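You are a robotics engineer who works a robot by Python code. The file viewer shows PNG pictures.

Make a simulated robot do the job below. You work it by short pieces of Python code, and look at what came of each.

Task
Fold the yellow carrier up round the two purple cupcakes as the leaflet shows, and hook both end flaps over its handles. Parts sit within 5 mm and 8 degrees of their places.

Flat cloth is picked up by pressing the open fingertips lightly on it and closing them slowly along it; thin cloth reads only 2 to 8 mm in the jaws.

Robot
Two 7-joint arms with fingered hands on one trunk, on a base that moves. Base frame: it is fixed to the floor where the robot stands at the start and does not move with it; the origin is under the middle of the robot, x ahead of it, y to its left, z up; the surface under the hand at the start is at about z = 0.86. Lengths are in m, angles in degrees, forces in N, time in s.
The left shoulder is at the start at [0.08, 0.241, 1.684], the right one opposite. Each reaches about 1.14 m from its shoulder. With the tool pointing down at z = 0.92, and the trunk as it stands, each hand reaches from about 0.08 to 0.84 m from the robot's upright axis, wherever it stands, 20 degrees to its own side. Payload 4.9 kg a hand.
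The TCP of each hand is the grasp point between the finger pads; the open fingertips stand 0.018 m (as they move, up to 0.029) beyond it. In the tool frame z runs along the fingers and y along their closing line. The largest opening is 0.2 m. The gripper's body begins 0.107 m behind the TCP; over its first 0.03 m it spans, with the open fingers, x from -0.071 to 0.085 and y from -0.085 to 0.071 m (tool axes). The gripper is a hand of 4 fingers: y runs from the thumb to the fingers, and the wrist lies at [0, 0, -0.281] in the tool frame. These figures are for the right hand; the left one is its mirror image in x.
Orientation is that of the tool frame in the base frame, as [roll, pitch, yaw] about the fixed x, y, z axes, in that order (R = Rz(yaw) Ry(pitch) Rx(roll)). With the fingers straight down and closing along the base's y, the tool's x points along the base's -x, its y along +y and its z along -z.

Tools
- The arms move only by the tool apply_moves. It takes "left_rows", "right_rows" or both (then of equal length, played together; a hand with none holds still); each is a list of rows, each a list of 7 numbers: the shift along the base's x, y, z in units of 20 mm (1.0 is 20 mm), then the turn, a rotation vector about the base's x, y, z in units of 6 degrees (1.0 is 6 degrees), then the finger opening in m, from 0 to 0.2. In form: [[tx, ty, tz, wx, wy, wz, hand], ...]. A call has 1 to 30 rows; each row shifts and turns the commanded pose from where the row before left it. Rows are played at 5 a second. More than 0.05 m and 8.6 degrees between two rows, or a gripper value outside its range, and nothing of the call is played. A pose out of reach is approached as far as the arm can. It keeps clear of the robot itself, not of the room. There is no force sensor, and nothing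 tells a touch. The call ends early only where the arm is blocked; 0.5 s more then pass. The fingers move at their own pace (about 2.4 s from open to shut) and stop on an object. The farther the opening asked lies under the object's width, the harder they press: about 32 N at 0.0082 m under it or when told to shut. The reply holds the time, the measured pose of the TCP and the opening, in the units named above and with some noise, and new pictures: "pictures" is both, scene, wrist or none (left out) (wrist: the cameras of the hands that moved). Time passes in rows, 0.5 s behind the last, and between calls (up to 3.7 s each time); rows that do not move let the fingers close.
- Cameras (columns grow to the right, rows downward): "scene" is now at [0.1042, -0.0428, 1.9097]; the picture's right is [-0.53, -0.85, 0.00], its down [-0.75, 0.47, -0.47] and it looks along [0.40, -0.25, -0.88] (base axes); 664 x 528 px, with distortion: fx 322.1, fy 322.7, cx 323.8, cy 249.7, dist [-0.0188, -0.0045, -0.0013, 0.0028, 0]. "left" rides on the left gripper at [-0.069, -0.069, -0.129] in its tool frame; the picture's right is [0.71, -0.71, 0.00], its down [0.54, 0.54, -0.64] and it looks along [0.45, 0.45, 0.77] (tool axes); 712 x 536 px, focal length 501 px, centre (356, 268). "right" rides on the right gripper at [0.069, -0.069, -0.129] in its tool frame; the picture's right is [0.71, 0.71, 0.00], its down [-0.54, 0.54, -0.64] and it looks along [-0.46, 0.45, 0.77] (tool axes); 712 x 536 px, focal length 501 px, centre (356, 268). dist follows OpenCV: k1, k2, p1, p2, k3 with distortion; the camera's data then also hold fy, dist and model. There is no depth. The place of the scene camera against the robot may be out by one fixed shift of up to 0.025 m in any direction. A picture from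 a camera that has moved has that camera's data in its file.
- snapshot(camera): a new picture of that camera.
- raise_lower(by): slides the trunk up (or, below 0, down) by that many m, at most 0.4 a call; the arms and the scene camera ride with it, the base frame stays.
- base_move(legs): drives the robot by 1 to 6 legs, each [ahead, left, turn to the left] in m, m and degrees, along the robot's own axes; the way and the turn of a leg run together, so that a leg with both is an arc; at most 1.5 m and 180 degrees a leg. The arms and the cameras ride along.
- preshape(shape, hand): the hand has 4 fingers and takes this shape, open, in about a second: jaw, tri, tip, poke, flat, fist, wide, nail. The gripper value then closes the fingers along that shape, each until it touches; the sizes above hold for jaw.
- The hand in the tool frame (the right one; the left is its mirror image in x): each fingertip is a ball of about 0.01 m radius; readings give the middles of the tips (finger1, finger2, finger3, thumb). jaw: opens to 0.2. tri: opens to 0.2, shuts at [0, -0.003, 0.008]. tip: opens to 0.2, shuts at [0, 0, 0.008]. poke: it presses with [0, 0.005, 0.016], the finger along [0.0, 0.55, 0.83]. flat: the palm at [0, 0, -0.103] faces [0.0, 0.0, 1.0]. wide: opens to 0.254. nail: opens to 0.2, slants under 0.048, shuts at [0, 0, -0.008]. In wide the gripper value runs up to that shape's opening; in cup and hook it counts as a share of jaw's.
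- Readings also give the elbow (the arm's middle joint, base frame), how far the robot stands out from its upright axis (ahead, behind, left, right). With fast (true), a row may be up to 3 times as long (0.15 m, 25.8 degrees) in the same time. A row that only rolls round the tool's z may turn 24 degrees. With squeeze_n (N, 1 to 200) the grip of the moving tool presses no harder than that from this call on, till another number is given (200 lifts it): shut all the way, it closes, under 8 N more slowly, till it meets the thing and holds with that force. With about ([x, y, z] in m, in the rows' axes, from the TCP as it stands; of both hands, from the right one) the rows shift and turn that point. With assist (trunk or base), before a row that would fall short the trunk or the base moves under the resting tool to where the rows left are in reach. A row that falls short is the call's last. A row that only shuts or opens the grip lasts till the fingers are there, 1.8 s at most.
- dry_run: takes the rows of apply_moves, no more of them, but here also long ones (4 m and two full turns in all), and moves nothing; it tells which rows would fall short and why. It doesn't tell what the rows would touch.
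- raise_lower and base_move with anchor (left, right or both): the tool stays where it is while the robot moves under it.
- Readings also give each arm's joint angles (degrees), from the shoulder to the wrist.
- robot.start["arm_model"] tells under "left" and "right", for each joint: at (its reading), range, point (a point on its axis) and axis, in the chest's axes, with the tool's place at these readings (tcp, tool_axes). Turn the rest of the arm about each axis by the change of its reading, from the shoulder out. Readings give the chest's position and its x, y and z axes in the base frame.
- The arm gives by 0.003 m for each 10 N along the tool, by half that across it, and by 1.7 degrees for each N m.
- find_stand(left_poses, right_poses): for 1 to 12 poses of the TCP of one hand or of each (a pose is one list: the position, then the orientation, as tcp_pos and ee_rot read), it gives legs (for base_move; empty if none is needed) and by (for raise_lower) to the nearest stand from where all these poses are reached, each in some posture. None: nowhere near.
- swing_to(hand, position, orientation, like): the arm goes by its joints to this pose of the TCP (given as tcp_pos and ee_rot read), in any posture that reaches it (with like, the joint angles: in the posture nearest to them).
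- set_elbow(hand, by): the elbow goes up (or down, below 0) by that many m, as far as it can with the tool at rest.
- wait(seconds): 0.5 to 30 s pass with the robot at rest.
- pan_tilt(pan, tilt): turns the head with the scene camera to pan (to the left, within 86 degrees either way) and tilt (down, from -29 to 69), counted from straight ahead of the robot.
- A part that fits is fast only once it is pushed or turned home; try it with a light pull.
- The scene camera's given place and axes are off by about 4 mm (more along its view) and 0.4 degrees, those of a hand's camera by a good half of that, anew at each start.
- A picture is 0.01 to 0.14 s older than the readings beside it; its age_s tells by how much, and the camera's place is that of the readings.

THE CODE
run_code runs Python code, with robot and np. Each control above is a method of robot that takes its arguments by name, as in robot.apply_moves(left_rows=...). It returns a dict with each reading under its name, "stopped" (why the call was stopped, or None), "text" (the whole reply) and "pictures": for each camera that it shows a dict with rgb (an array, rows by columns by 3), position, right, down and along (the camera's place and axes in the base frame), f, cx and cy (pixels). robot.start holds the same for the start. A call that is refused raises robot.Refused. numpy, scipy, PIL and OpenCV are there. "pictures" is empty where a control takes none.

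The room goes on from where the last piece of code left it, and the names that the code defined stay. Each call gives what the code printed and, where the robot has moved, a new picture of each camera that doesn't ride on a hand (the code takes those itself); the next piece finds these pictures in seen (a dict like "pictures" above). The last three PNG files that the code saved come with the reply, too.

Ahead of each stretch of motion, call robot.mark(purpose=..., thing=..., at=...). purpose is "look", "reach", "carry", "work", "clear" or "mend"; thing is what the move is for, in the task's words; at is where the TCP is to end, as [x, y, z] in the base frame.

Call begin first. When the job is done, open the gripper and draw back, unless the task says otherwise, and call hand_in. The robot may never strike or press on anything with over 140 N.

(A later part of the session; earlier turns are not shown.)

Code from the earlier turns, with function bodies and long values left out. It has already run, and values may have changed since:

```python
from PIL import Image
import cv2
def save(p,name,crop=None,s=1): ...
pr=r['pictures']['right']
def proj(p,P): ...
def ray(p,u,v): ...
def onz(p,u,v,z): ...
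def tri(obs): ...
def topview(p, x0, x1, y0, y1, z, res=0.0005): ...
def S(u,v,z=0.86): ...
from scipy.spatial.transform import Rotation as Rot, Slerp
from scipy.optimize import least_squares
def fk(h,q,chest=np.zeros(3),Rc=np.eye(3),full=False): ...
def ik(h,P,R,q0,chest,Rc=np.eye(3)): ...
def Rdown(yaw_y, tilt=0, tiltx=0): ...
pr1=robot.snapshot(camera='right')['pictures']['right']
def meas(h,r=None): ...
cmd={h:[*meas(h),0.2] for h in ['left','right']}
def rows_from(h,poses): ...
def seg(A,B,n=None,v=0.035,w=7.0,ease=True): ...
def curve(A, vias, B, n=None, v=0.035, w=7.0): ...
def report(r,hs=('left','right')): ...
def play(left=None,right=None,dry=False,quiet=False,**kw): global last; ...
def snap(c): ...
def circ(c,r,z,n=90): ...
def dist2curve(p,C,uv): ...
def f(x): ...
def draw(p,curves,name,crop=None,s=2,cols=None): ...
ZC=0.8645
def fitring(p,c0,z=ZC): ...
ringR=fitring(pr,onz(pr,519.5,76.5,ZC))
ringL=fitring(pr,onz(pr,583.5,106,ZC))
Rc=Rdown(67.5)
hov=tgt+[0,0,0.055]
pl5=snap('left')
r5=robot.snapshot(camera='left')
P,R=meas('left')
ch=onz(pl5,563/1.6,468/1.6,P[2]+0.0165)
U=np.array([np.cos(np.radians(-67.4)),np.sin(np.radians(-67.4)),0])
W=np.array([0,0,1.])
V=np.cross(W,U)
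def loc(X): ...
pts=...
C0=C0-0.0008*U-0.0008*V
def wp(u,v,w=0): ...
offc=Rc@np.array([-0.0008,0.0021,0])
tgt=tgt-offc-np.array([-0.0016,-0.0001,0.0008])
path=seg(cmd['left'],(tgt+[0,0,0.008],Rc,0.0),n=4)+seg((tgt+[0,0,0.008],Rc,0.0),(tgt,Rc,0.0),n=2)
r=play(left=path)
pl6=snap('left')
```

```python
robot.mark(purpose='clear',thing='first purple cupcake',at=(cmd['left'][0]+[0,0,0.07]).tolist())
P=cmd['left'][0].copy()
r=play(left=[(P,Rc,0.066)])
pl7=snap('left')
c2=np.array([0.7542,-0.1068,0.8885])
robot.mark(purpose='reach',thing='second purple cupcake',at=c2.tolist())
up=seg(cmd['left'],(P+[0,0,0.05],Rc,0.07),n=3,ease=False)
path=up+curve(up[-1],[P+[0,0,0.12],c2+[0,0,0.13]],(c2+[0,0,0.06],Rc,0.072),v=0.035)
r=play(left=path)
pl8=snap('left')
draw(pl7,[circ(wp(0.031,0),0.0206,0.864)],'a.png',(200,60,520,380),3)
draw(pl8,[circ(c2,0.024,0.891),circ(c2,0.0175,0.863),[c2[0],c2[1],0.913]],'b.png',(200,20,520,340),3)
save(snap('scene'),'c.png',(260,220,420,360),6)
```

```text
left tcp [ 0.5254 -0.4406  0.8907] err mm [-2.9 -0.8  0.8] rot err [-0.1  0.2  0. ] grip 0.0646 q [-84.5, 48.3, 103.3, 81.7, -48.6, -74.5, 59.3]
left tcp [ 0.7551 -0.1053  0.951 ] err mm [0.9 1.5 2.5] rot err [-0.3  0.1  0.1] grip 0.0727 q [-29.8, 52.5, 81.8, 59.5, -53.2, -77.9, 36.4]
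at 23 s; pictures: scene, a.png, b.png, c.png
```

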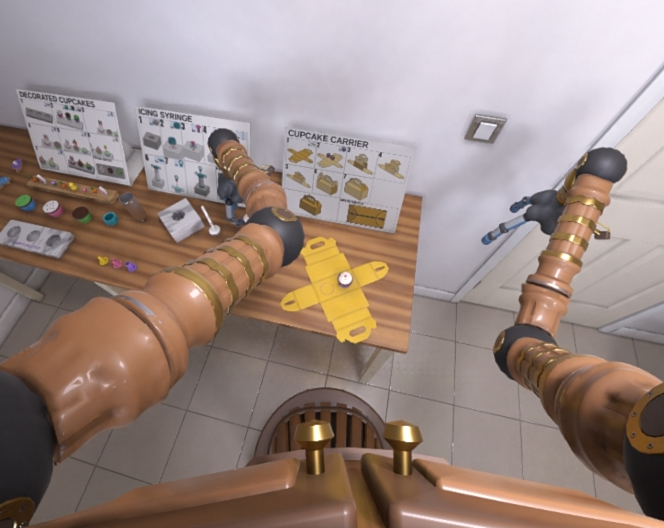

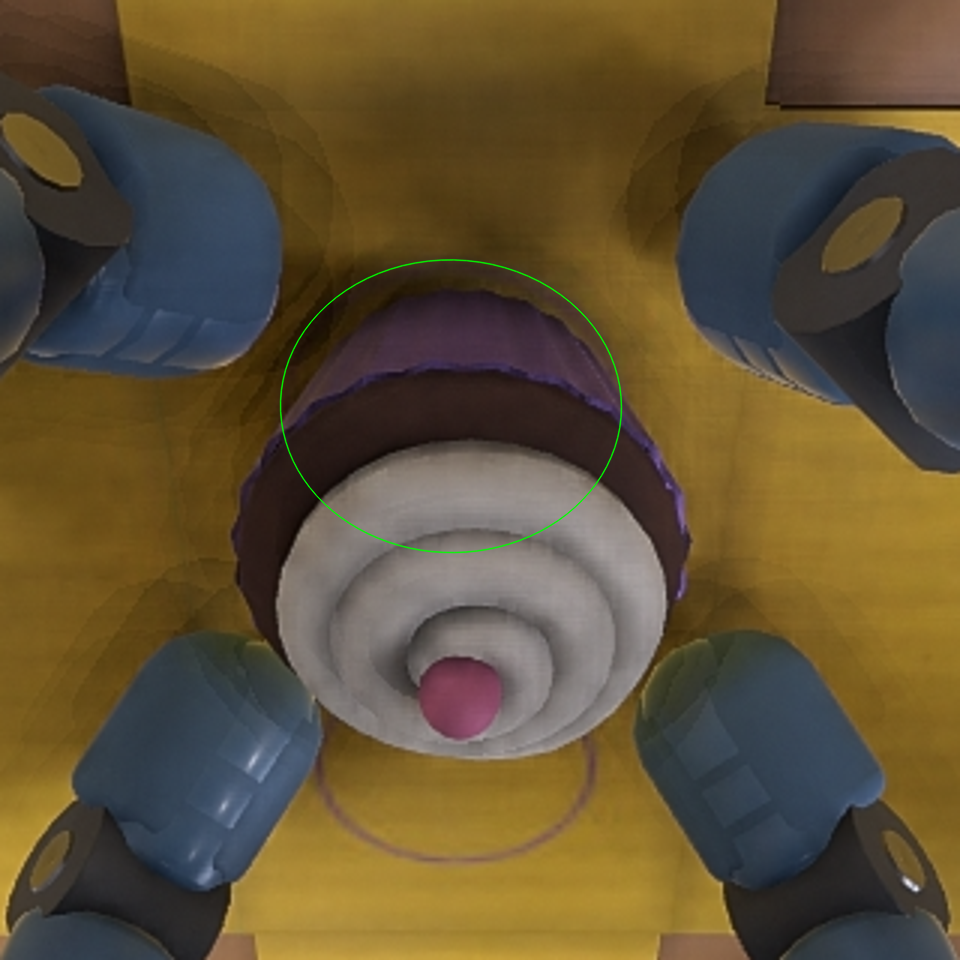

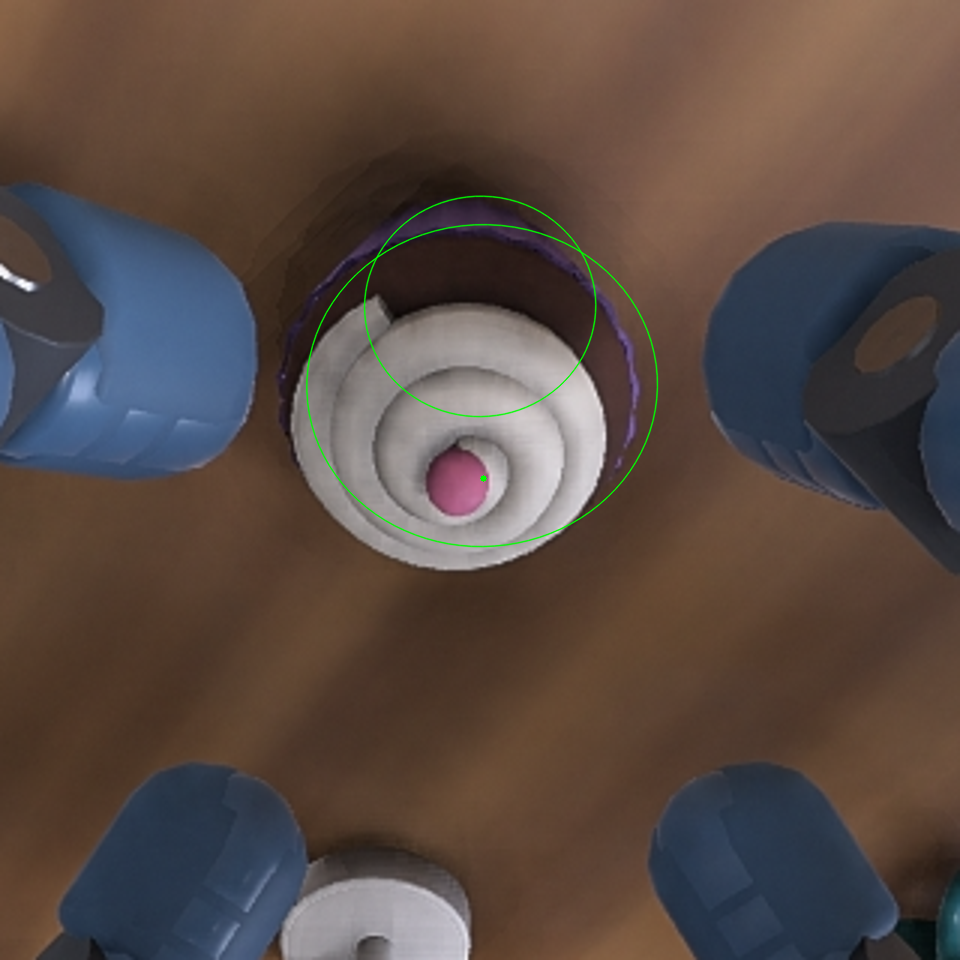

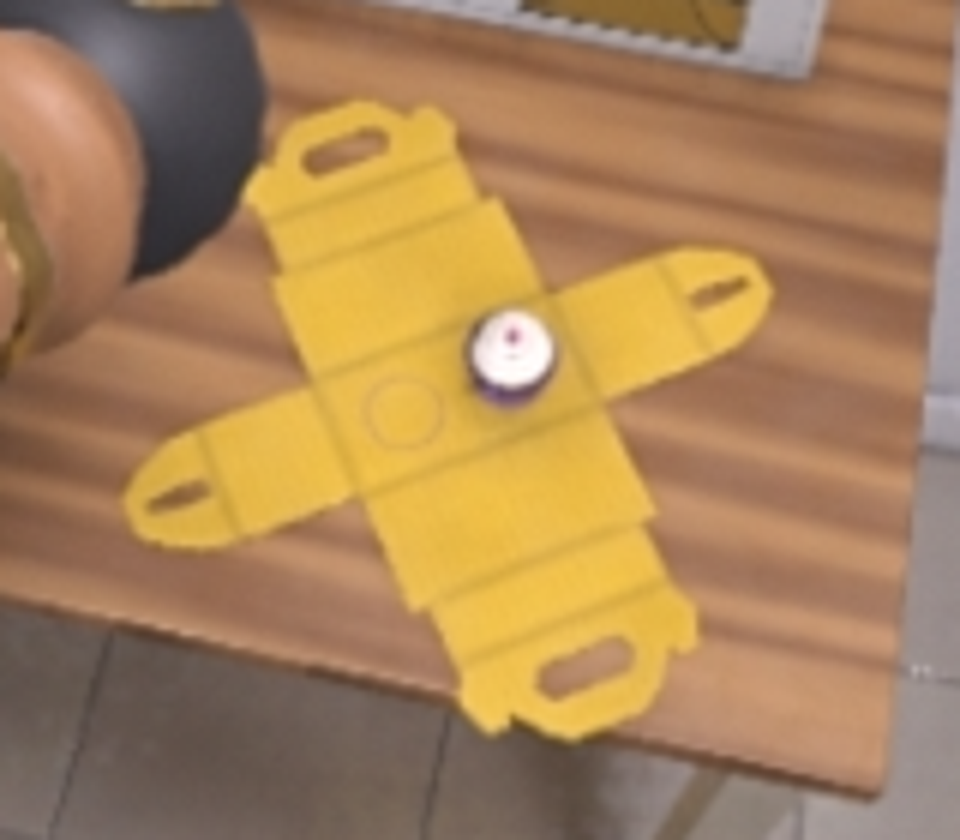

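```python
c2=np.array([0.7542,-0.1068,0.8875])+0.0033*V-0.0007*U-np.array([0.0008,0.001,0])
robot.mark(purpose='reach',thing='second purple cupcake',at=c2.tolist())
r=play(left=curve(cmd['left'],[c2+[0,0,0.04]],(c2,Rc,0.068),n=5))
r=play(left=[(c2,Rc,0.0)]); print(r['left_fingertips']); zpick=r['left_tcp_pos'][2]
if 0.035<r['left_grip_width']<0.05:
    ft=np.array(r['left_fingertips']); offt=np.array([(ft[0,0]+ft[2,0])/2,(ft[1,1]+ft[3,1])/2,0]); print(offt)
    tgt=wp(-0.031,0); tgt[2]=zpick+0.001; tgt=tgt-Rc@offt+[0.002,0.0005,-0.0007]
    robot.mark(purpose='carry',thing='second purple cupcake',at=tgt.tolist())
    hov=tgt+[0,0,0.05]
    r=play(left=curve(cmd['left'],[c2+[0,0,0.11],hov+[0,0,0.07]],(hov,Rc,0.0),v=0.03)); print(r['left_fingertips'])
pl9=snap('left')
draw(pl9,[circ(wp(0.031,0),0.0206,0.864),circ(wp(-0.031,0),0.0206,0.864)],'a.png',None,1.6)
```

```text
left tcp [ 0.7561 -0.104   0.8874] err mm [-0.1  1.9 -0.1] rot err [-0.2  0.1  0.1] grip 0.0677 q [-23.8, 50.6, 80.9, 46.9, -54.1, -69.9, 41.0]
left tcp [ 0.756  -0.104   0.8874] err mm [-0.2  1.9 -0.1] rot err [-0.2 -0.   0.1] grip 0.0415 q [-23.8, 50.6, 80.9, 47.1, -54.0, -69.9, 40.9]
[[-0.0341, 0.0001, 0.0079], [-0.0002, 0.0309, 0.0086], [0.0288, 0.0, 0.008], [0.0, -0.0317, 0.0074]]
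[-0.0026 -0.0004  0.    ]
left tcp [ 0.5032 -0.3795  0.9377] err mm [-1.  -0.4  0. ] rot err [-0.2  0.1  0.1] grip 0.0406 q [-88.7, 49.3, 107.5, 96.1, -46.8, -81.0, 50.0]
[[-0.0322, 0.0, 0.0078], [0.0013, 0.0311, 0.0087], [0.0288, 0.0, 0.008], [-0.0001, -0.0297, 0.0081]]
at 30 s; pictures: scene, a.png
```

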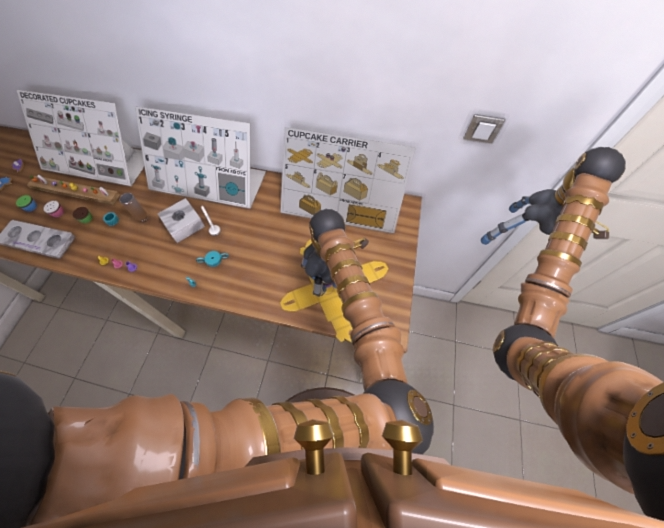

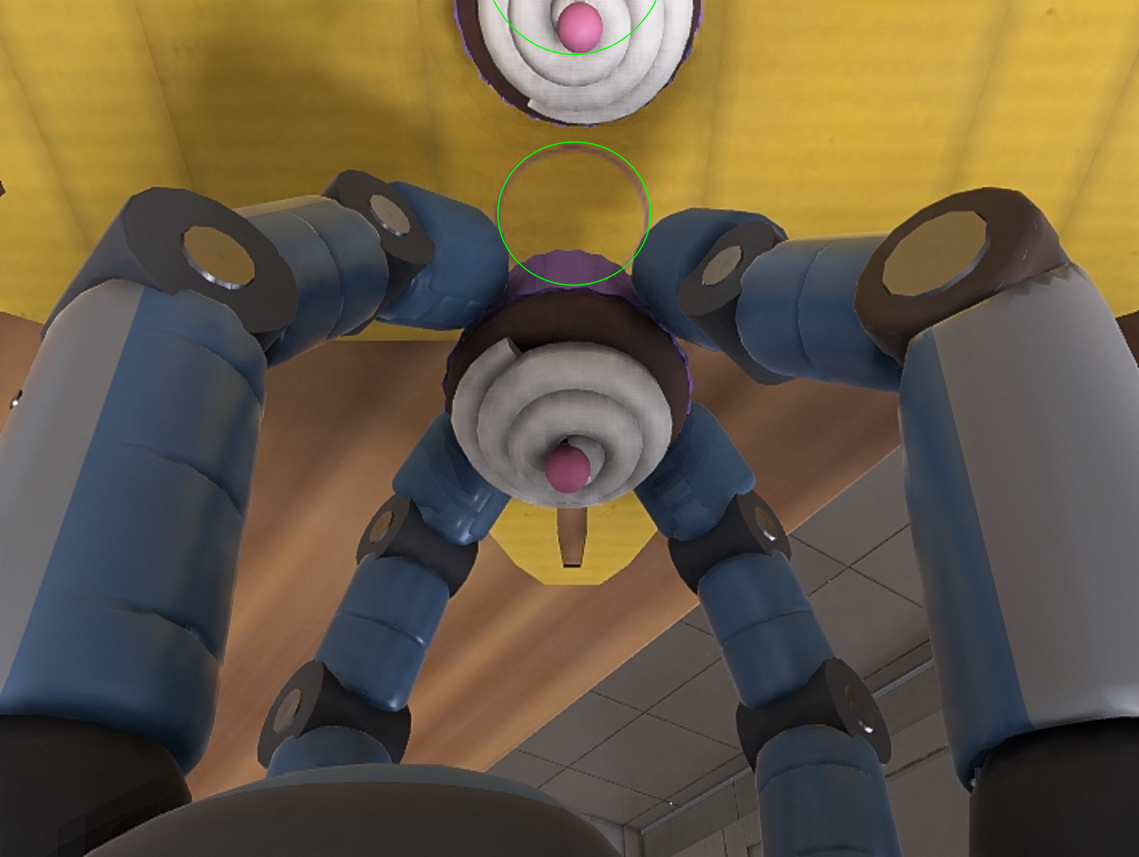

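```python
tgt=tgt-0.0006*U
robot.mark(purpose='carry',thing='second purple cupcake',at=tgt.tolist())
path=seg(cmd['left'],(tgt+[0,0,0.008],Rc,0.0),n=4)+seg((tgt+[0,0,0.008],Rc,0.0),(tgt,Rc,0.0),n=2)
r=play(left=path); print(r['left_fingertips'])
pl10=snap('left')
draw(pl10,[circ(wp(-0.031,0),0.0206,0.864),circ(wp(-0.031,0),0.0175,0.864)],'a.png',(200,0,520,380),3)
```

```text
left tcp [ 0.5038 -0.3788  0.8877] err mm [-0.1 -0.3  0. ] rot err [-0.2 -0.   0.1] grip 0.0406 q [-87.4, 47.1, 109.4, 89.8, -45.2, -75.8, 51.5]
[[-0.0322, 0.0, 0.0078], [0.0013, 0.0311, 0.0087], [0.0288, 0.0, 0.008], [-0.0001, -0.0297, 0.0081]]
at 31 s; pictures: scene, a.png
```

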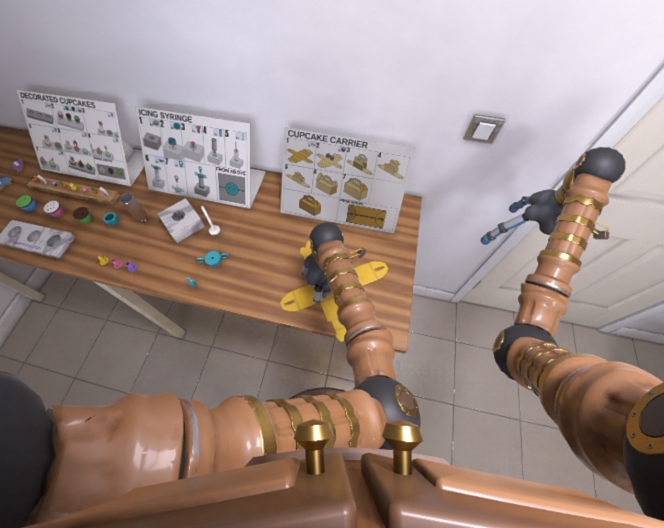

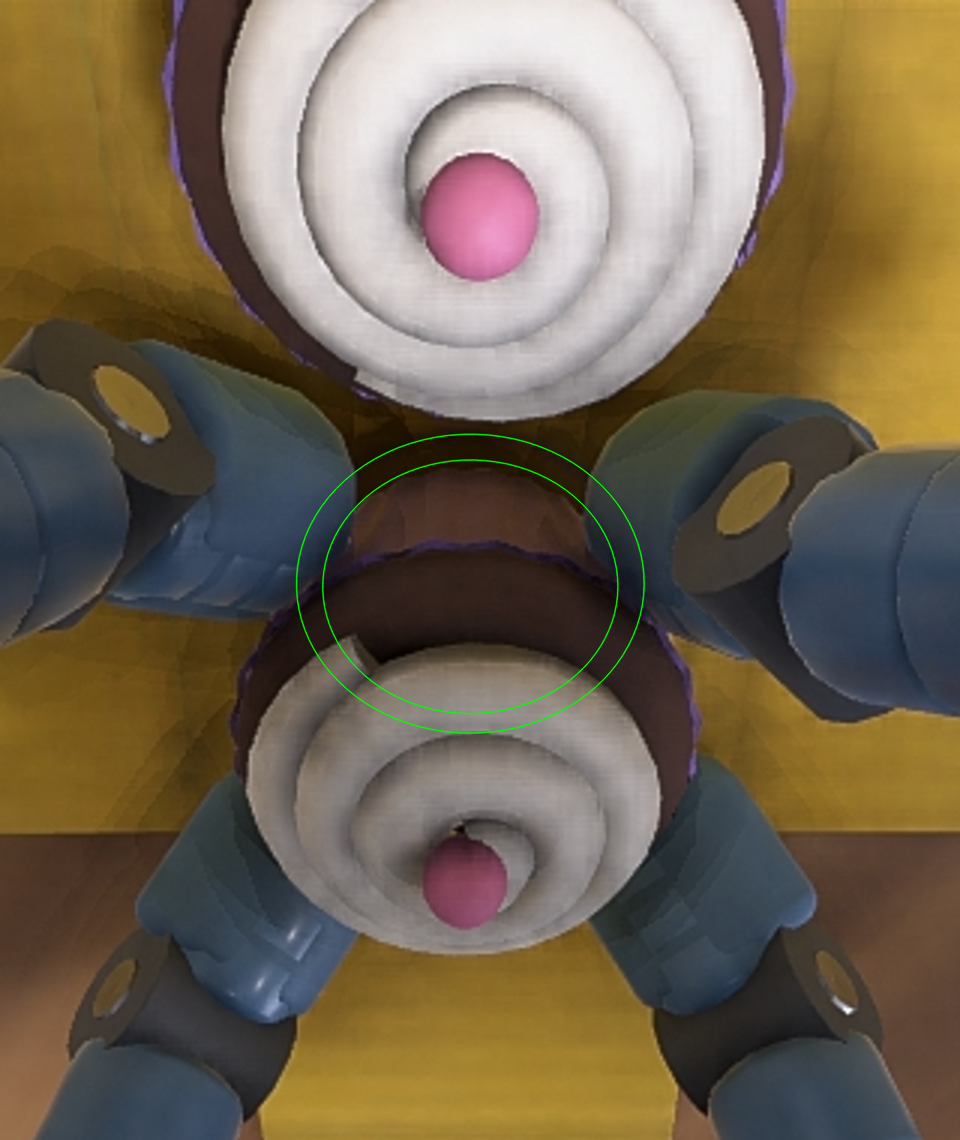

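```python
P=cmd['left'][0].copy()
robot.mark(purpose='clear',thing='second purple cupcake',at=(P+[0,0,0.09]).tolist())
r=play(left=[(P,Rc,0.062)],quiet=True)
up=seg(cmd['left'],(P+[0,0,0.05],Rc,0.066),n=3,ease=False)
AZV=22.6
robot.mark(purpose='reach',thing='far handle of the yellow carrier',at=wp(0,0.183,0.005).tolist())
path=up+curve(up[-1],[P+[0,0,0.10]],(wp(0,0.11,0.11),Rdown(AZV),0.12),n=8)
def rotv(deg): return Rot.from_rotvec(V*np.radians(deg)).as_matrix()
def rotu(deg): return Rot.from_rotvec(U*np.radians(deg)).as_matrix()
Rw=rotv(20)@Rdown(150); print(Rw[:,2]@U)
pathR=curve(cmd['right'],[],(wp(0.30,-0.02,0.10),Rw,0.2),n=len(path))
play(left=path,right=pathR,dry=True)
```

```text
-0.34202014332566866
every row is in reach
left fingertips at the last pose, as now bent (base frame): [[0.632, -0.405, 0.967], [0.654, -0.351, 0.966], [0.601, -0.329, 0.967], [0.58, -0.382, 0.966]]
right fingertips at the last pose, as now bent (base frame): [[0.555, -0.781, 0.934], [0.518, -0.641, 0.987], [0.666, -0.6, 0.979], [0.704, -0.741, 0.927]]
at 33 s; pictures: scene
```

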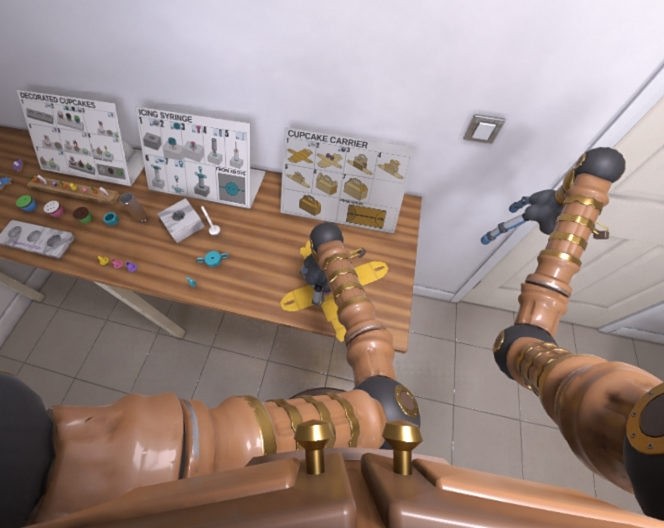

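```python
r=play(left=path,right=pathR,squeeze_n=6)
r=robot.preshape(shape='nail',hand='left'); last=r; print(r['left_fingertips'],r['left_grip_width']); cmd['left'][2]=r['left_grip_width']
pl11=snap('left'); pr11=snap('right'); save(pl11,'a.png',None,1.4); save(pr11,'b.png',None,1.4)
```

```text
left tcp [ 0.6167 -0.3674  0.9747] err mm [-1.2 -0.1  0.7] rot err [ 0.3 -0.1  0.3] grip 0.1186 q [-71.0, 44.9, 86.4, 84.1, -44.8, -88.0, 10.4]
right tcp [ 0.6114 -0.6936  0.9643] err mm [-1.8  0.7  0.3] rot err [0.4 0.1 0.1] grip 0.2 q [30.5, 20.9, -21.0, 79.0, 25.4, -108.5, -155.4]
[[-0.1392, 0.0007, -0.0075], [-0.0007, 0.1085, 0.0095], [0.1389, -0.0002, -0.0083], [0.0005, -0.1095, 0.0094]] 0.1966
at 37 s; pictures: scene, a.png, b.png
```

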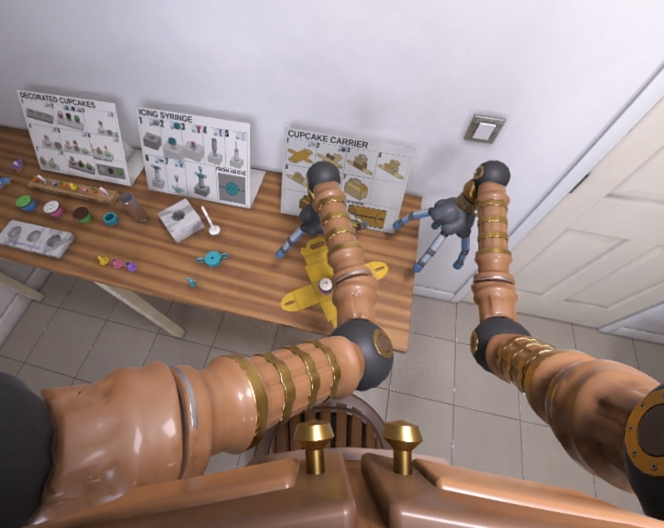

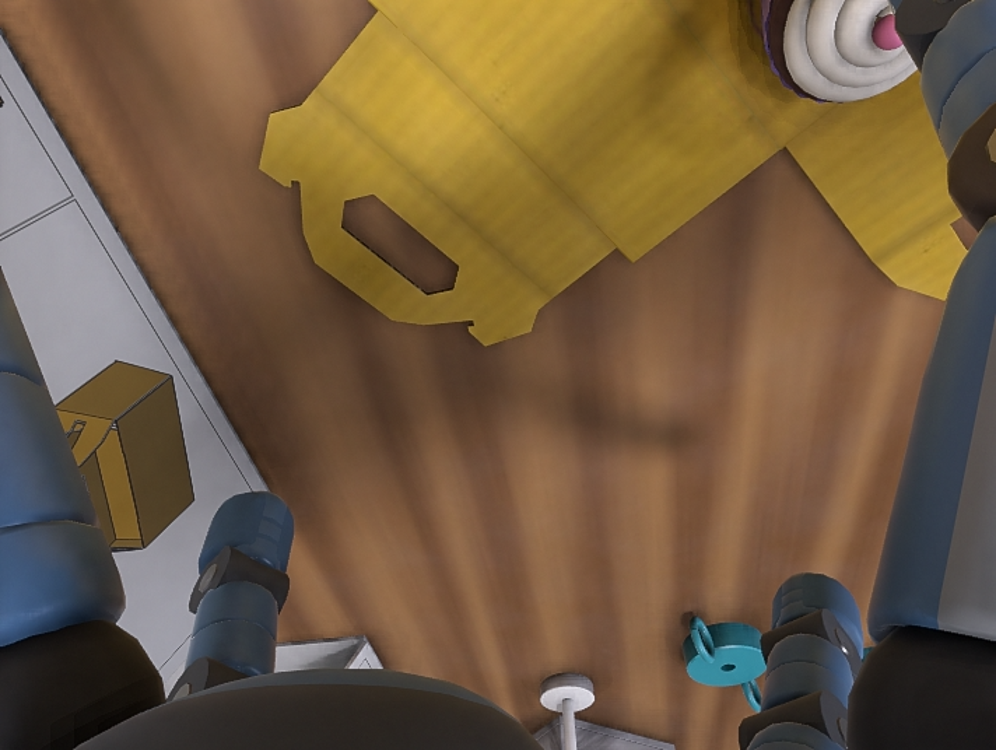

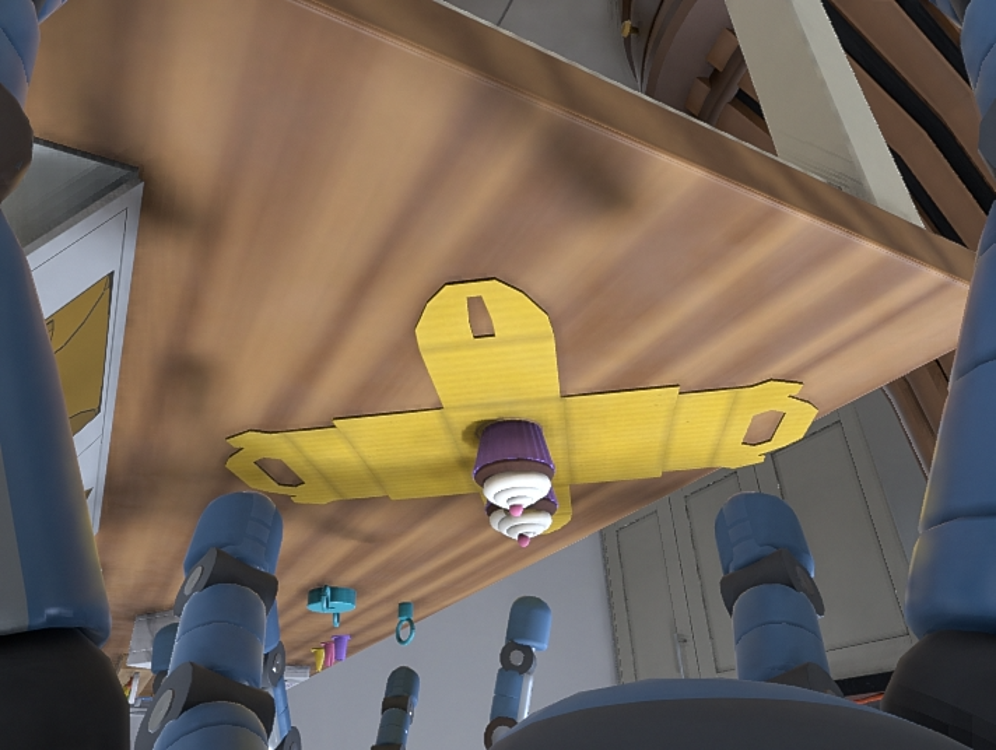

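```python
def locview(p,u0,u1,v0,v1,z,res=0.0002,grid=True):
    us=np.arange(u0,u1,res); vs=np.arange(v1,v0,-res)
    Uu,Vv=np.meshgrid(us,vs)
    X=C0[None]+Uu.ravel()[:,None]*U+Vv.ravel()[:,None]*V; X[:,2]=z
    uv=proj(p,X).astype(np.float32)
    im=cv2.remap(p['rgb'],uv[:,0].reshape(Uu.shape),uv[:,1].reshape(Uu.shape),cv2.INTER_CUBIC)
    if grid:
        for u in np.arange(np.ceil(u0*100),u1*100)/100:
            x=int(round((u-u0)/res)); cv2.line(im,(x,0),(x,8),(0,0,255),1); cv2.putText(im,'%d'%round(u*1000),(x-10,20),0,0.35,(0,0,255))
        for v in np.arange(np.ceil(v0*100),v1*100)/100:
            y=int(round((v1-v)/res)); cv2.line(im,(0,y),(8,y),(0,0,255),1); cv2.putText(im,'%d'%round(v*1000),(10,y+4),0,0.35,(0,0,255))
    return im
Image.fromarray(locview(pl11,-0.09,0.09,0.02,0.21,0.864,0.00015)).save('a.png')
Image.fromarray(locview(pr11,0.05,0.20,-0.05,0.05,0.864,0.00015)).save('b.png')
```

```text
at 37 s; pictures: a.png, b.png
```

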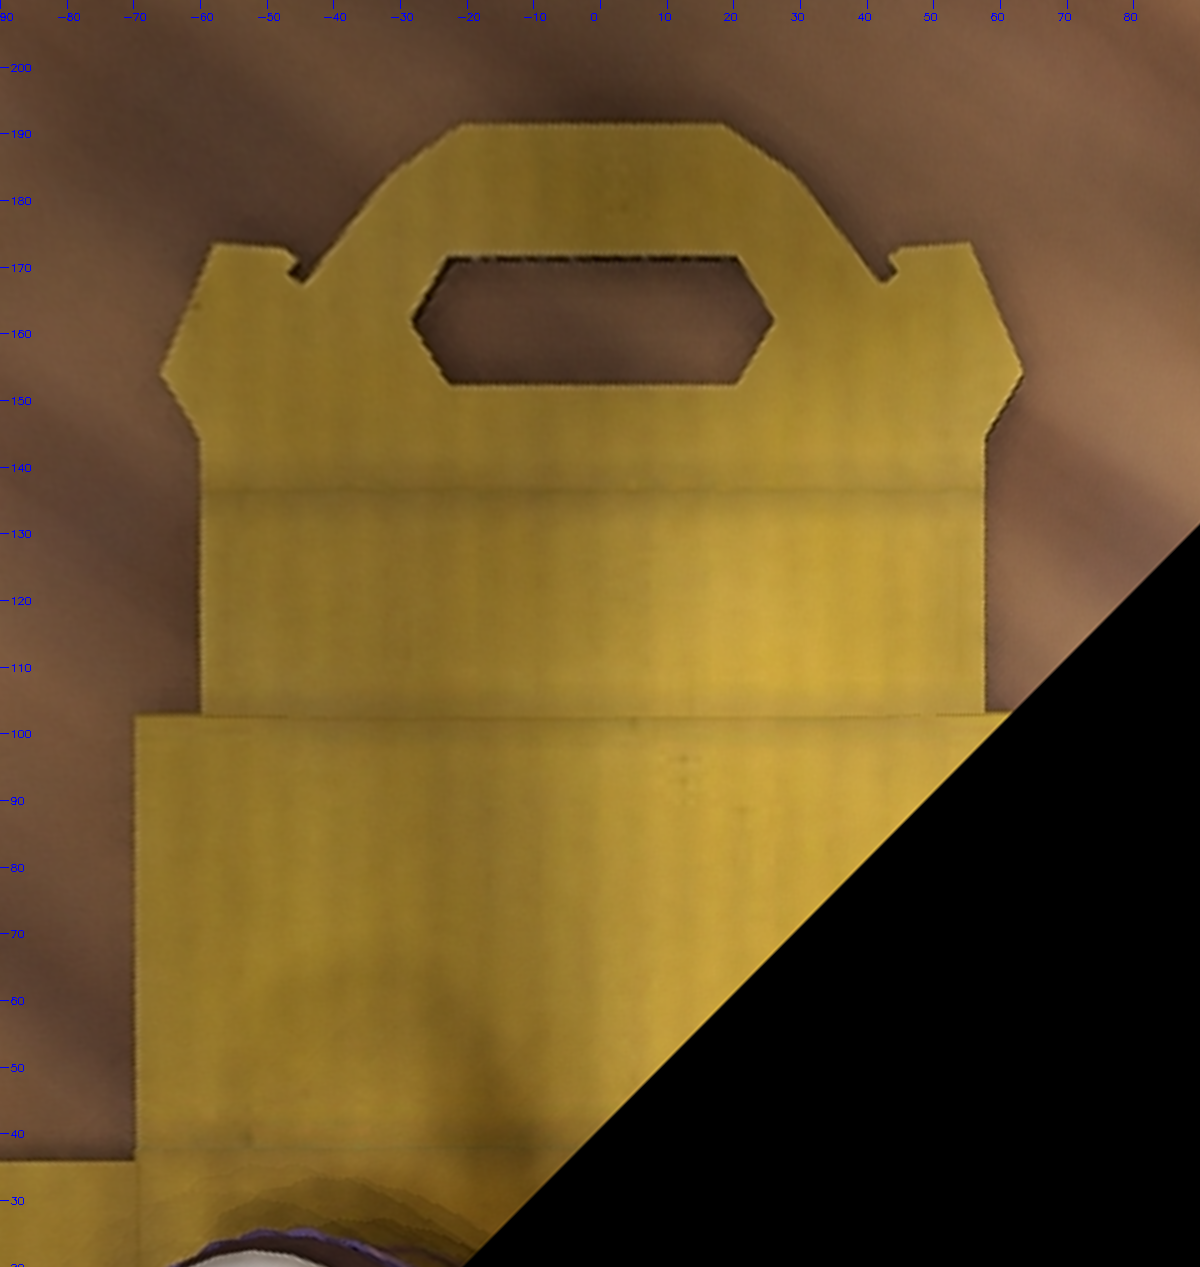

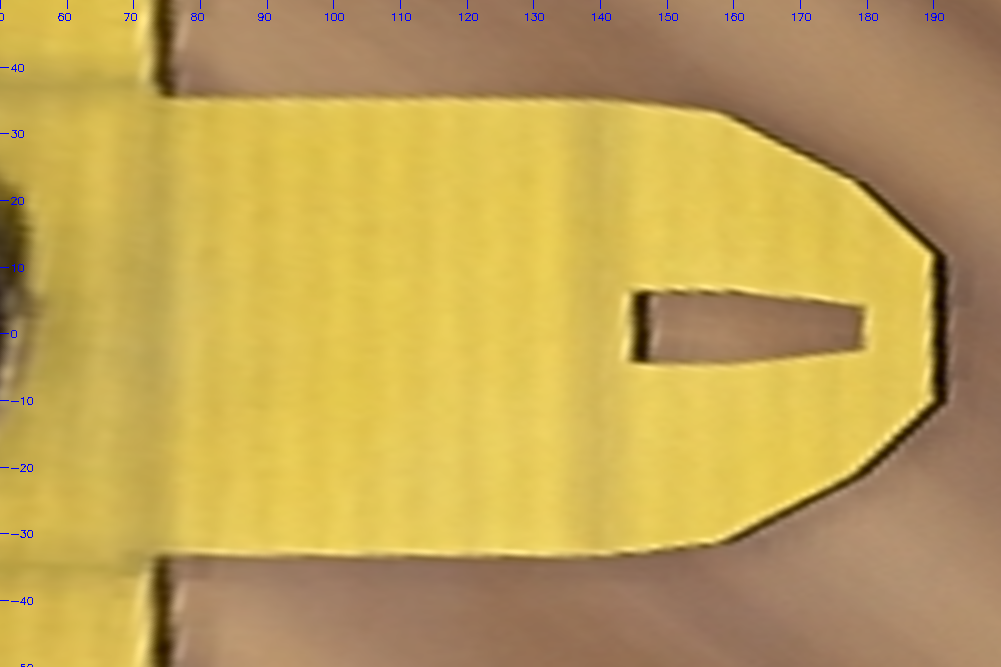

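```python
from scipy.ndimage import map_coordinates, gaussian_filter
G0=dict(a=0.0704,bv=0.0360,ew=0.0340,wt=0.1026,ru=0.060,hc=0.1368,
 e0v=0.1445,e1u=0.0658,e1v=0.1550,e2u=0.0575,e2v=0.1745,e3u=0.0465,e3v=0.1738,nu=0.0440,nv=0.1685,h1u=0.030,h1v=0.1858,h2u=0.020,h2v=0.193,
 o1u=0.0218,o1v=0.1532,o2u=0.0276,o2v=0.163,o3v=0.1728,
 fc=0.1377,f1u=0.1552,f1v=0.0321,f2u=0.1755,f2v=0.0221,f3u=0.1868,f3v=0.0112,s1u=0.1422,s1v=0.0053,s2u=0.1567,s3u=0.1769,s3v=0.0033)
def flat_edges(g):
    E=[]
    side=[(g['a'],g['ew']),(g['a'],g['wt']),(g['ru'],g['wt']),(g['ru'],g['e0v']),(g['e1u'],g['e1v']),(g['e2u'],g['e2v']),(g['e3u'],g['e3v'])]
    side2=[(g['nu'],g['nv']),(g['h1u'],g['h1v']),(g['h2u'],g['h2v']),(0,g['h2v'])]
    hole=[(0,g['o3v']),(g['o1u'],g['o3v']),(g['o2u'],g['o2v']),(g['o1u'],g['o1v']),(0,g['o1v'])]
    end=[(g['f3u'],0),(g['f3u'],g['f3v']),(g['f2u'],g['f2v']),(g['f1u'],g['f1v']),(g['fc'],g['ew']),(g['a'],g['ew'])]
    slot=[(g['s1u'],0),(g['s1u'],g['s1v']),(g['s2u'],g['s1v']),(g['s3u'],g['s3v']),(g['s3u'],0)]
    for su in (1,-1):
        for sv in (1,-1):
            for L in (side,side2,hole,end,slot):
                for A,B in zip(L[:-1],L[1:]):
                    A=np.array(A)*[su,sv];B=np.array(B)*[su,sv]
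                    E.append((A,B) if su*sv>0 else (B,A))
    return np.array(E)   # card lies to the left of A->B
def corr(p,d):
    Rm=np.array([p['right'],p['down'],p['along']]).T
    u_,_,vt=np.linalg.svd(Rm); Rm=u_@vt
    R2=Rm@Rot.from_rotvec(d[3:]).as_matrix()
    q=dict(p); q['position']=p['position']+Rm@d[:3]; q['right'],q['down'],q['along']=R2.T
    return q
def yel(p):
    I=p['rgb'].astype(float); return gaussian_filter(I[...,1]-0.8*I[...,2],0.6)
def isy(I,uv):
    c=np.stack([map_coordinates(I[...,k],[uv[:,1],uv[:,0]],order=1,mode='nearest') for k in range(3)],1)
    return (c[:,1]>0.72*c[:,0])&(c[:,2]<0.55*c[:,1])&(c[:,0]>c[:,1])&(c[:,1]>45), (c[:,0]>c[:,2]+5)|(c.sum(1)<90)
def find_edges(p,X,Xin,Xalong,rng=6):
    a=proj(p,X); t=proj(p,Xalong)-a; t/=np.linalg.norm(t,axis=1)[:,None]; n=np.stack([t[:,1],-t[:,0]],1)
    sg=np.sign(((proj(p,Xin)-a)*n).sum(1)); n=-n*sg[:,None]
    Y=yel(p); ss=np.arange(-rng,rng+.01,0.25)
    Q=a[:,None]+ss[None,:,None]*n[:,None]
    pr_=map_coordinates(Y,[Q[...,1],Q[...,0]],order=1,mode='nearest')
    gr=pr_[:,:-4]-pr_[:,4:]; k=gr.argmax(1); s=ss[2:-2][k]
    e=a+s[:,None]*n; I=p['rgb'].astype(float); H,Wd=Y.shape
    yi,_=isy(I,e-2.5*n); yo,wo=isy(I,e+3*n)
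    ok=(gr.max(1)>10)&(k>0)&(k<gr.shape[1]-1)&yi&~yo&wo&(e[:,0]>4)&(e[:,0]<Wd-4)&(e[:,1]>4)&(e[:,1]<H-4)&(((X-p['position'])@p['along'])>0.03)
    return e,n,ok
keys=list(G0); E0=flat_edges(G0)
samp=[(i,s) for i,(A,B) in enumerate(E0) for L in [np.linalg.norm(B-A)] for s in np.linspace(0,1,int(max(L/0.003,2))+2)[1:-1]]
si=np.array([s[0] for s in samp]); sf=np.array([s[1] for s in samp])
def flatpts(g,pose):
    E=flat_edges(g); A=E[si,0];B=E[si,1]; Q=A+(B-A)*sf[:,None]; t=(B-A)/np.linalg.norm(B-A,axis=1)[:,None]; n=np.stack([-t[:,1],t[:,0]],1)
    c,s=np.cos(pose[3]),np.sin(pose[3]); M=np.array([[c,s,0],[-s,c,0]])
    f=lambda q:q@M+pose[:3]
    return f(Q),f(Q+0.001*n),f(Q+0.001*t)
pics=[(pr,1),(pr1,1),(pr11,1),(pl5,0),(pl6,0),(pl9,0),(pl10,0),(pl11,0)]
nG=len(keys)
x=np.r_[[G0[k] for k in keys],C0,np.radians(-67.4),np.zeros(12),np.zeros(6*len(pics))]
def unpack(x):
    g=dict(zip(keys,x[:nG])); pose=x[nG:nG+4]; cams=x[nG+4:nG+16].reshape(2,6); nz=x[nG+16:].reshape(-1,6)
    return g,pose,cams,nz
x0=x.copy()
sig=np.r_[np.full(nG,0.002),[0.01,0.01,0.01,0.05],np.tile([0.002]*3+[0.004]*3,2),np.tile([0.0003]*3+[0.001]*3,len(pics))]
for it,rng in enumerate([9,6,4,3]):
    g,pose,cams,nz=unpack(x); X,Xi,Xa=flatpts(g,pose)
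    obs=[find_edges(corr(p,cams[c]+nz[i]),X,Xi,Xa,rng) for i,(p,c) in enumerate(pics)]
    def f(x):
        g,pose,cams,nz=unpack(x); X,_,_=flatpts(g,pose); res=[]
        for i,(p,c) in enumerate(pics):
            e,n,ok=obs[i]; d=((proj(corr(p,cams[c]+nz[i]),X[ok])-e[ok])*n[ok]).sum(1)
            res.append(np.sign(d)*np.sqrt(np.log1p((d/0.7)**2))*0.7)
        return np.r_[np.concatenate(res),(x-x0)/sig]
    s=least_squares(f,x,x_scale=sig,max_nfev=15); x=s.x
    print([o[2].sum() for o in obs],np.median(np.abs(s.fun)))
G,pose,cams,nz=unpack(x); print({k:round(v*1000,1) for k,v in G.items()}); print(pose[:3],np.degrees(pose[3])); print(cams*1000); print(nz*1000)
cov=np.linalg.inv(s.jac.T@s.jac); print(np.sqrt(np.diag(cov))[nG:nG+16]*1000)
```

```text
[np.int64(316), np.int64(178), np.int64(474), np.int64(239), np.int64(202), np.int64(69), np.int64(104), np.int64(190)] 0.16292103232358612
[np.int64(319), np.int64(181), np.int64(480), np.int64(244), np.int64(215), np.int64(70), np.int64(102), np.int64(191)] 0.20393985838454257
[np.int64(319), np.int64(182), np.int64(480), np.int64(244), np.int64(215), np.int64(69), np.int64(101), np.int64(191)] 0.22551640495230957
[np.int64(319), np.int64(182), np.int64(479), np.int64(244), np.int64(213), np.int64(69), np.int64(102), np.int64(191)] 0.22882911668383404
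{'a': np.float64(70.1), 'bv': np.float64(36.0), 'ew': np.float64(34.3), 'wt': np.float64(102.9), 'ru': np.float64(60.1), 'hc': np.float64(136.8), 'e0v': np.float64(145.1), 'e1u': np.float64(66.2), 'e1v': np.float64(155.0), 'e2u': np.float64(57.9), 'e2v': np.float64(175.0), 'e3u': np.float64(46.5), 'e3v': np.float64(174.3), 'nu': np.float64(44.3), 'nv': np.float64(168.7), 'h1u': np.float64(31.0), 'h1v': np.float64(185.8), 'h2u': np.float64(19.8), 'h2v': np.float64(193.4), 'o1u': np.float64(21.9), 'o1v': np.float64(153.3), 'o2u': np.float64(28.0), 'o2v': np.float64(163.3), 'o3v': np.float64(173.2), 'fc': np.float64(137.8), 'f1u': np.float64(155.4), 'f1v': np.float64(32.3), 'f2u': np.float64(175.6), 'f2v': np.float64(22.0), 'f3u': np.float64(187.5), 'f3v': np.float64(11.0), 's1u': np.float64(142.5), 's1v': np.float64(5.5), 's2u': np.float64(157.1), 's3u': np.float64(177.0), 's3v': np.float64(3.4)}
[ 0.5166 -0.409   0.8604] -67.38576010585402
[[ 0.1793 -0.7458 -2.513   1.8027 -2.4862 -0.5818]
 [ 0.2824 -1.1368  3.4235  2.296   1.6833 -0.2542]]
[[ 0.1268 -0.1331  0.0816  0.5177 -0.0033  0.5578]
 [-0.0015 -0.0716 -0.0477 -0.0699  0.0861  0.1032]
 [-0.119   0.1792  0.043  -0.3045  0.0223 -0.6768]
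 [-0.0872 -0.2543  0.3805  0.4213 -0.5679  0.0863]
 [-0.1922 -0.201  -0.4174  0.1603 -0.3323 -1.4063]
 [ 0.1946 -0.2118  0.0154  0.7124  0.622   0.2584]
 [ 0.2208  0.3351  0.1714 -0.3223  0.6088  0.7846]
 [-0.1322  0.3153 -0.2064 -0.8591 -0.4859  0.2406]]
[0.5685 0.5256 1.2649 1.5525 0.5177 0.8    1.0229 1.0359 1.3963 1.3277 0.6282 1.0479 0.9021 0.927  1.4213 1.1259]
at 37 s; pictures: none, as the robot has not moved
```

```python
CAM={'left':cams[0].copy(),'right':cams[1].copy()}
def snapc(h): return corr(snap(h),CAM[h])
C0=np.array([pose[0],pose[1],0.8604]); 
def setframe(c,yawdeg):
    global C0,U,V,AZV
    C0=np.array(c,float); U=np.array([np.cos(np.radians(yawdeg)),np.sin(np.radians(yawdeg)),0]); V=np.cross(W,U); AZV=yawdeg+90
setframe(C0,np.degrees(pose[3]))
def loc(X): X=np.array(X)-C0; return np.array([X@U,X@V,X[2]])
prc,pr1c,pr11c,pl11c=corr(pr,CAM['right']),corr(pr1,CAM['right']),corr(pr11,CAM['right']),corr(pl11,CAM['left'])
LR,e=tri([(prc,189,84),(pr1c,471,378),(pr11c,143/1.4,182/1.4)]); print(LR,e,loc(LR))
LL=onz(prc,432,371,LR[2]); print(LL,loc(LL))
d=(LL-LR)/np.linalg.norm(LL-LR); nl=np.array([d[1],-d[0],0]); print(nl)
# lean of the leaflet from its side edge
Q=ray(prc,38,237); t_=((LR-prc['position'])@d)/(Q@d); print('side pt',prc['position']+t_*Q-LR)
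Q=ray(pr1c,443,470); t_=((LR-pr1c['position'])@d)/(Q@d); T_=pr1c['position']+t_*Q-LR; print('side pt',T_,np.degrees(np.arctan2(T_@nl,T_[2])))
for u in [0.139,0.146]:
    F=wp(u,0.183,0.015); print(F,'clear',((LR-F)@nl)*np.cos(np.radians(30))+(F[2]-LR[2])*0.5-0.01)
r=robot.snapshot(camera='left')
```

```text
[ 0.7161 -0.6186  0.8628] [array([ 0. , -0.2]), array([1.1, 0.8]), array([-1.4, -2.7])] [0.2702 0.1035 0.0024]
[ 0.8083 -0.2049  0.8628] [-0.0762  0.3477  0.0024]
[ 0.976  -0.2176  0.    ]
side pt [ 0.0732 -0.0163  0.149 ]
side pt [ 0.0456 -0.0102  0.0867] 28.34661393546093
[ 0.739  -0.4669  0.8754] clear 0.0055107888532215776
[ 0.7417 -0.4734  0.8754] clear 0.0020180086475673643
at 37 s; pictures: none, as the robot has not moved
```

```python
Rg=Rdown(AZV-4)
Pg=wp(-0.005,0.1833,0.0)
path=curve(cmd['left'],[Pg+[0,0,0.08]],(Pg+[0,0,0.032],Rg,0.031),n=10)
r=play(left=path,squeeze_n=200); print(r['left_fingertips'])
r=robot.wait(seconds=0.5); last=r; print(r['left_fingertips'],r['left_grip_width'])
pl12=snapc('left'); pr12=snapc('right'); save(pl12,'a.png',None,1.6); save(pr12,'b.png',(60,220,360,500),4)
```

```text
left tcp [ 0.6821 -0.3354  0.8918] err mm [-1.8 -1.5 -0.6] rot err [ 0.1  0.1 -0.1] grip 0.054 q [-53.4, 45.1, 80.7, 61.5, -45.9, -76.2, 8.7]
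[[-0.1459, 0.0003, -0.0131], [-0.0001, 0.0324, -0.0075], [0.1468, 0.0004, -0.0131], [0.0001, -0.0433, 0.0045]]
[[-0.1459, 0.0003, -0.0131], [-0.0002, 0.0263, -0.0087], [0.1468, 0.0004, -0.0131], [0.0001, -0.0278, -0.0084]] 0.0407
at 40 s; pictures: scene, a.png, b.png
```

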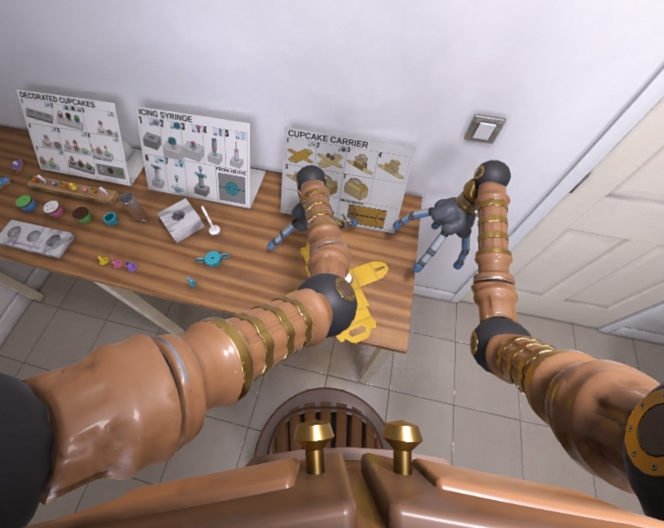

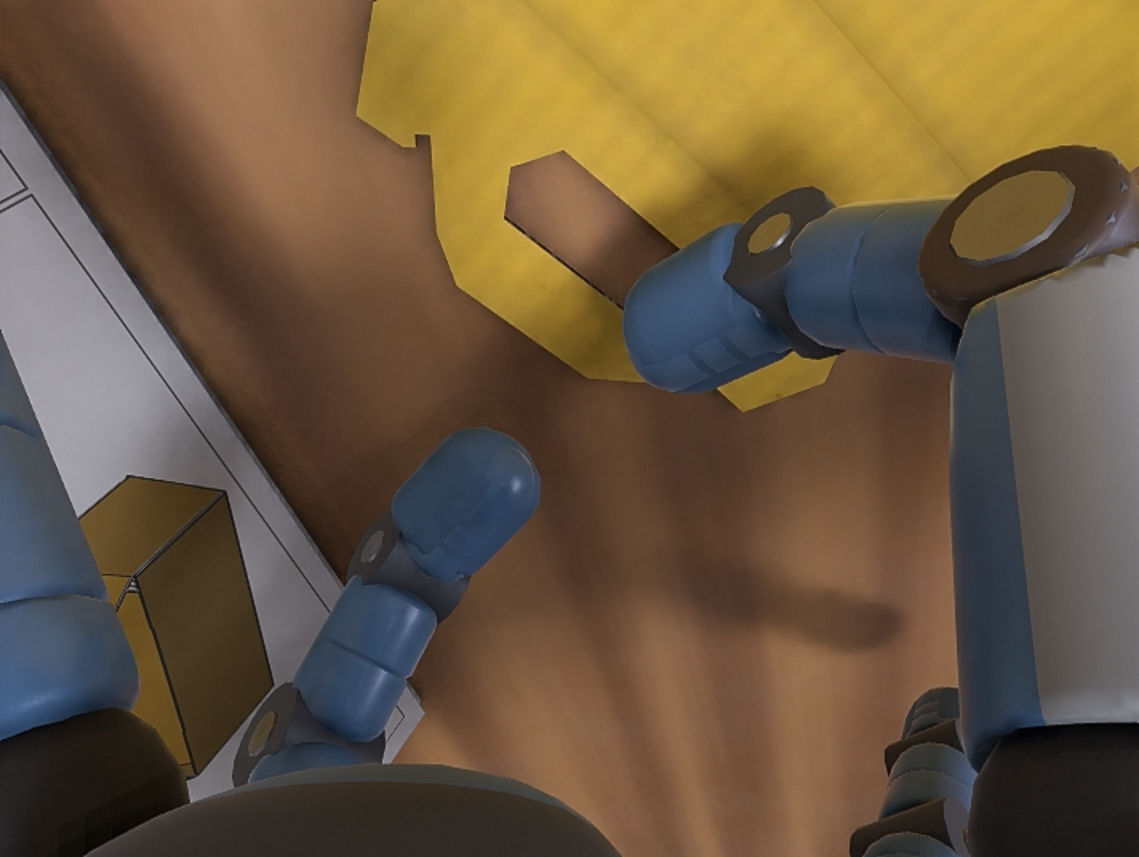

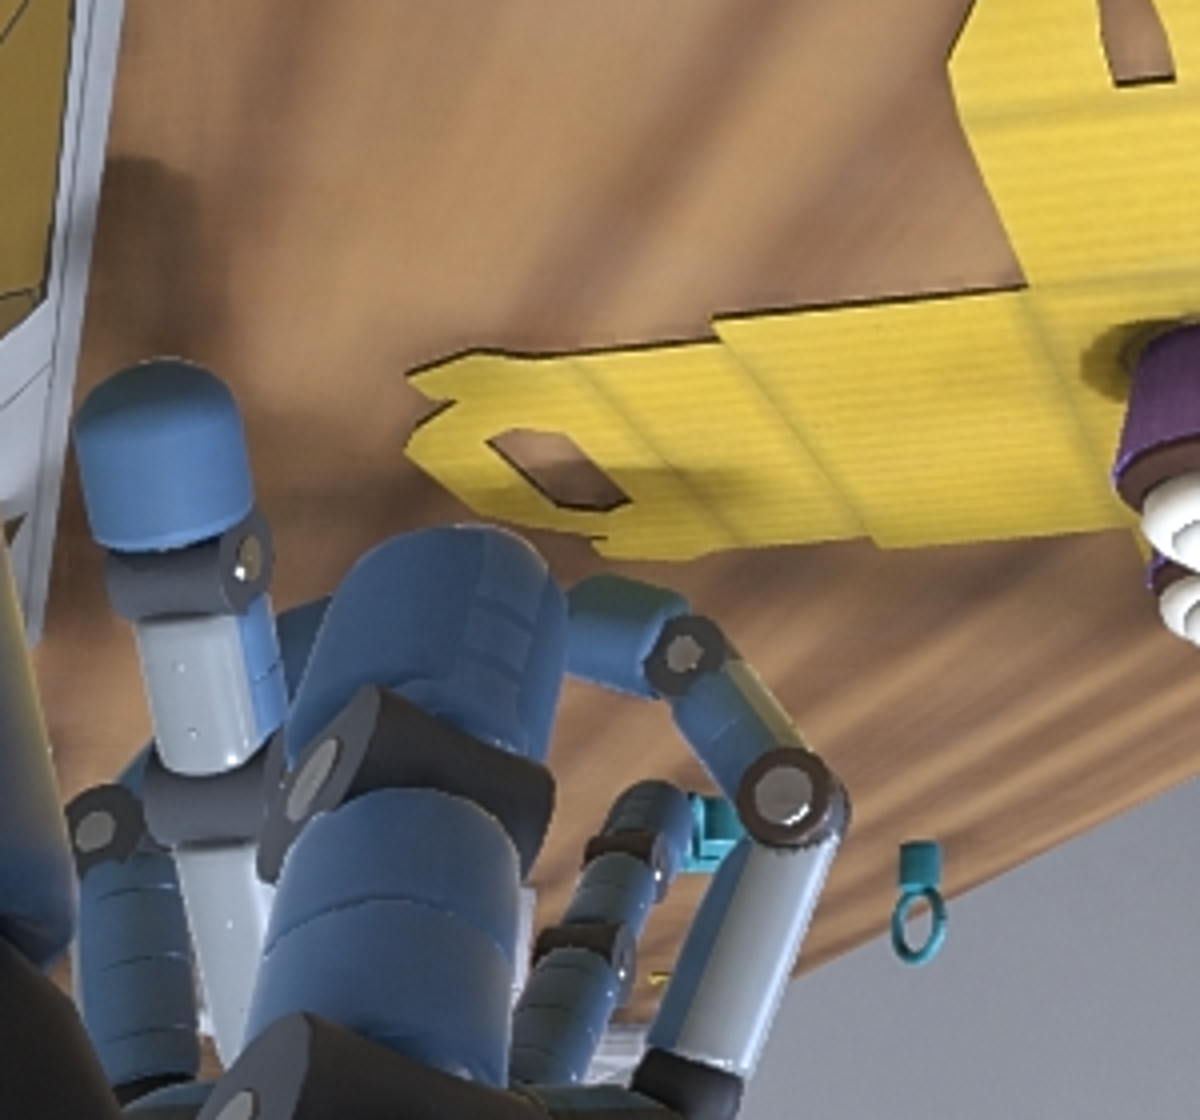

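```python
for nm,(u,v) in {'h2+':(456,287),'h2-':(588,378),'o3+':(504,217),'o1+':(564,151)}.items(): print(nm,loc(onz(pl12,u/1.6-0.2,v/1.6-0.2,C0[2])))
Pd=wp(-0.005,0.1833,0)+[0.0015,0.0013,0]; Pd[2]=0.8635
path=seg(cmd['left'],(Pd+[0,0,0.005],Rg,0.033),n=3)+seg((Pd+[0,0,0.005],Rg,0.033),(Pd,Rg,0.033),n=2)
cmd['left'][2]=0.031
path=[(p,R,0.031) for p,R,g in path]
r=play(left=path); print(r['left_fingertips'],loc(r['left_tcp_pos']))
pl13=snapc('left'); pr13=snapc('right'); save(pl13,'a.png',(150,40,560,420),2.6); save(pr13,'b.png',(60,220,360,500),4)
```

```text
h2+ [0.0208 0.193  0.    ]
h2- [-0.0193  0.1924  0.    ]
o3+ [0.023  0.1721 0.    ]
o1+ [0.0226 0.1527 0.    ]
left tcp [ 0.6833 -0.3329  0.8645] err mm [-2.1 -0.3  1. ] rot err [ 0.1  0.1 -0.1] grip 0.0304 q [-50.4, 44.3, 79.7, 56.0, -45.9, -72.6, 10.3]
[[-0.1459, 0.0003, -0.0131], [-0.0001, 0.0245, -0.008], [0.1459, -0.0008, -0.0131], [0.0, -0.0255, -0.0074]] [-0.0061  0.1831  0.0041]
at 41 s; pictures: scene, a.png, b.png
```

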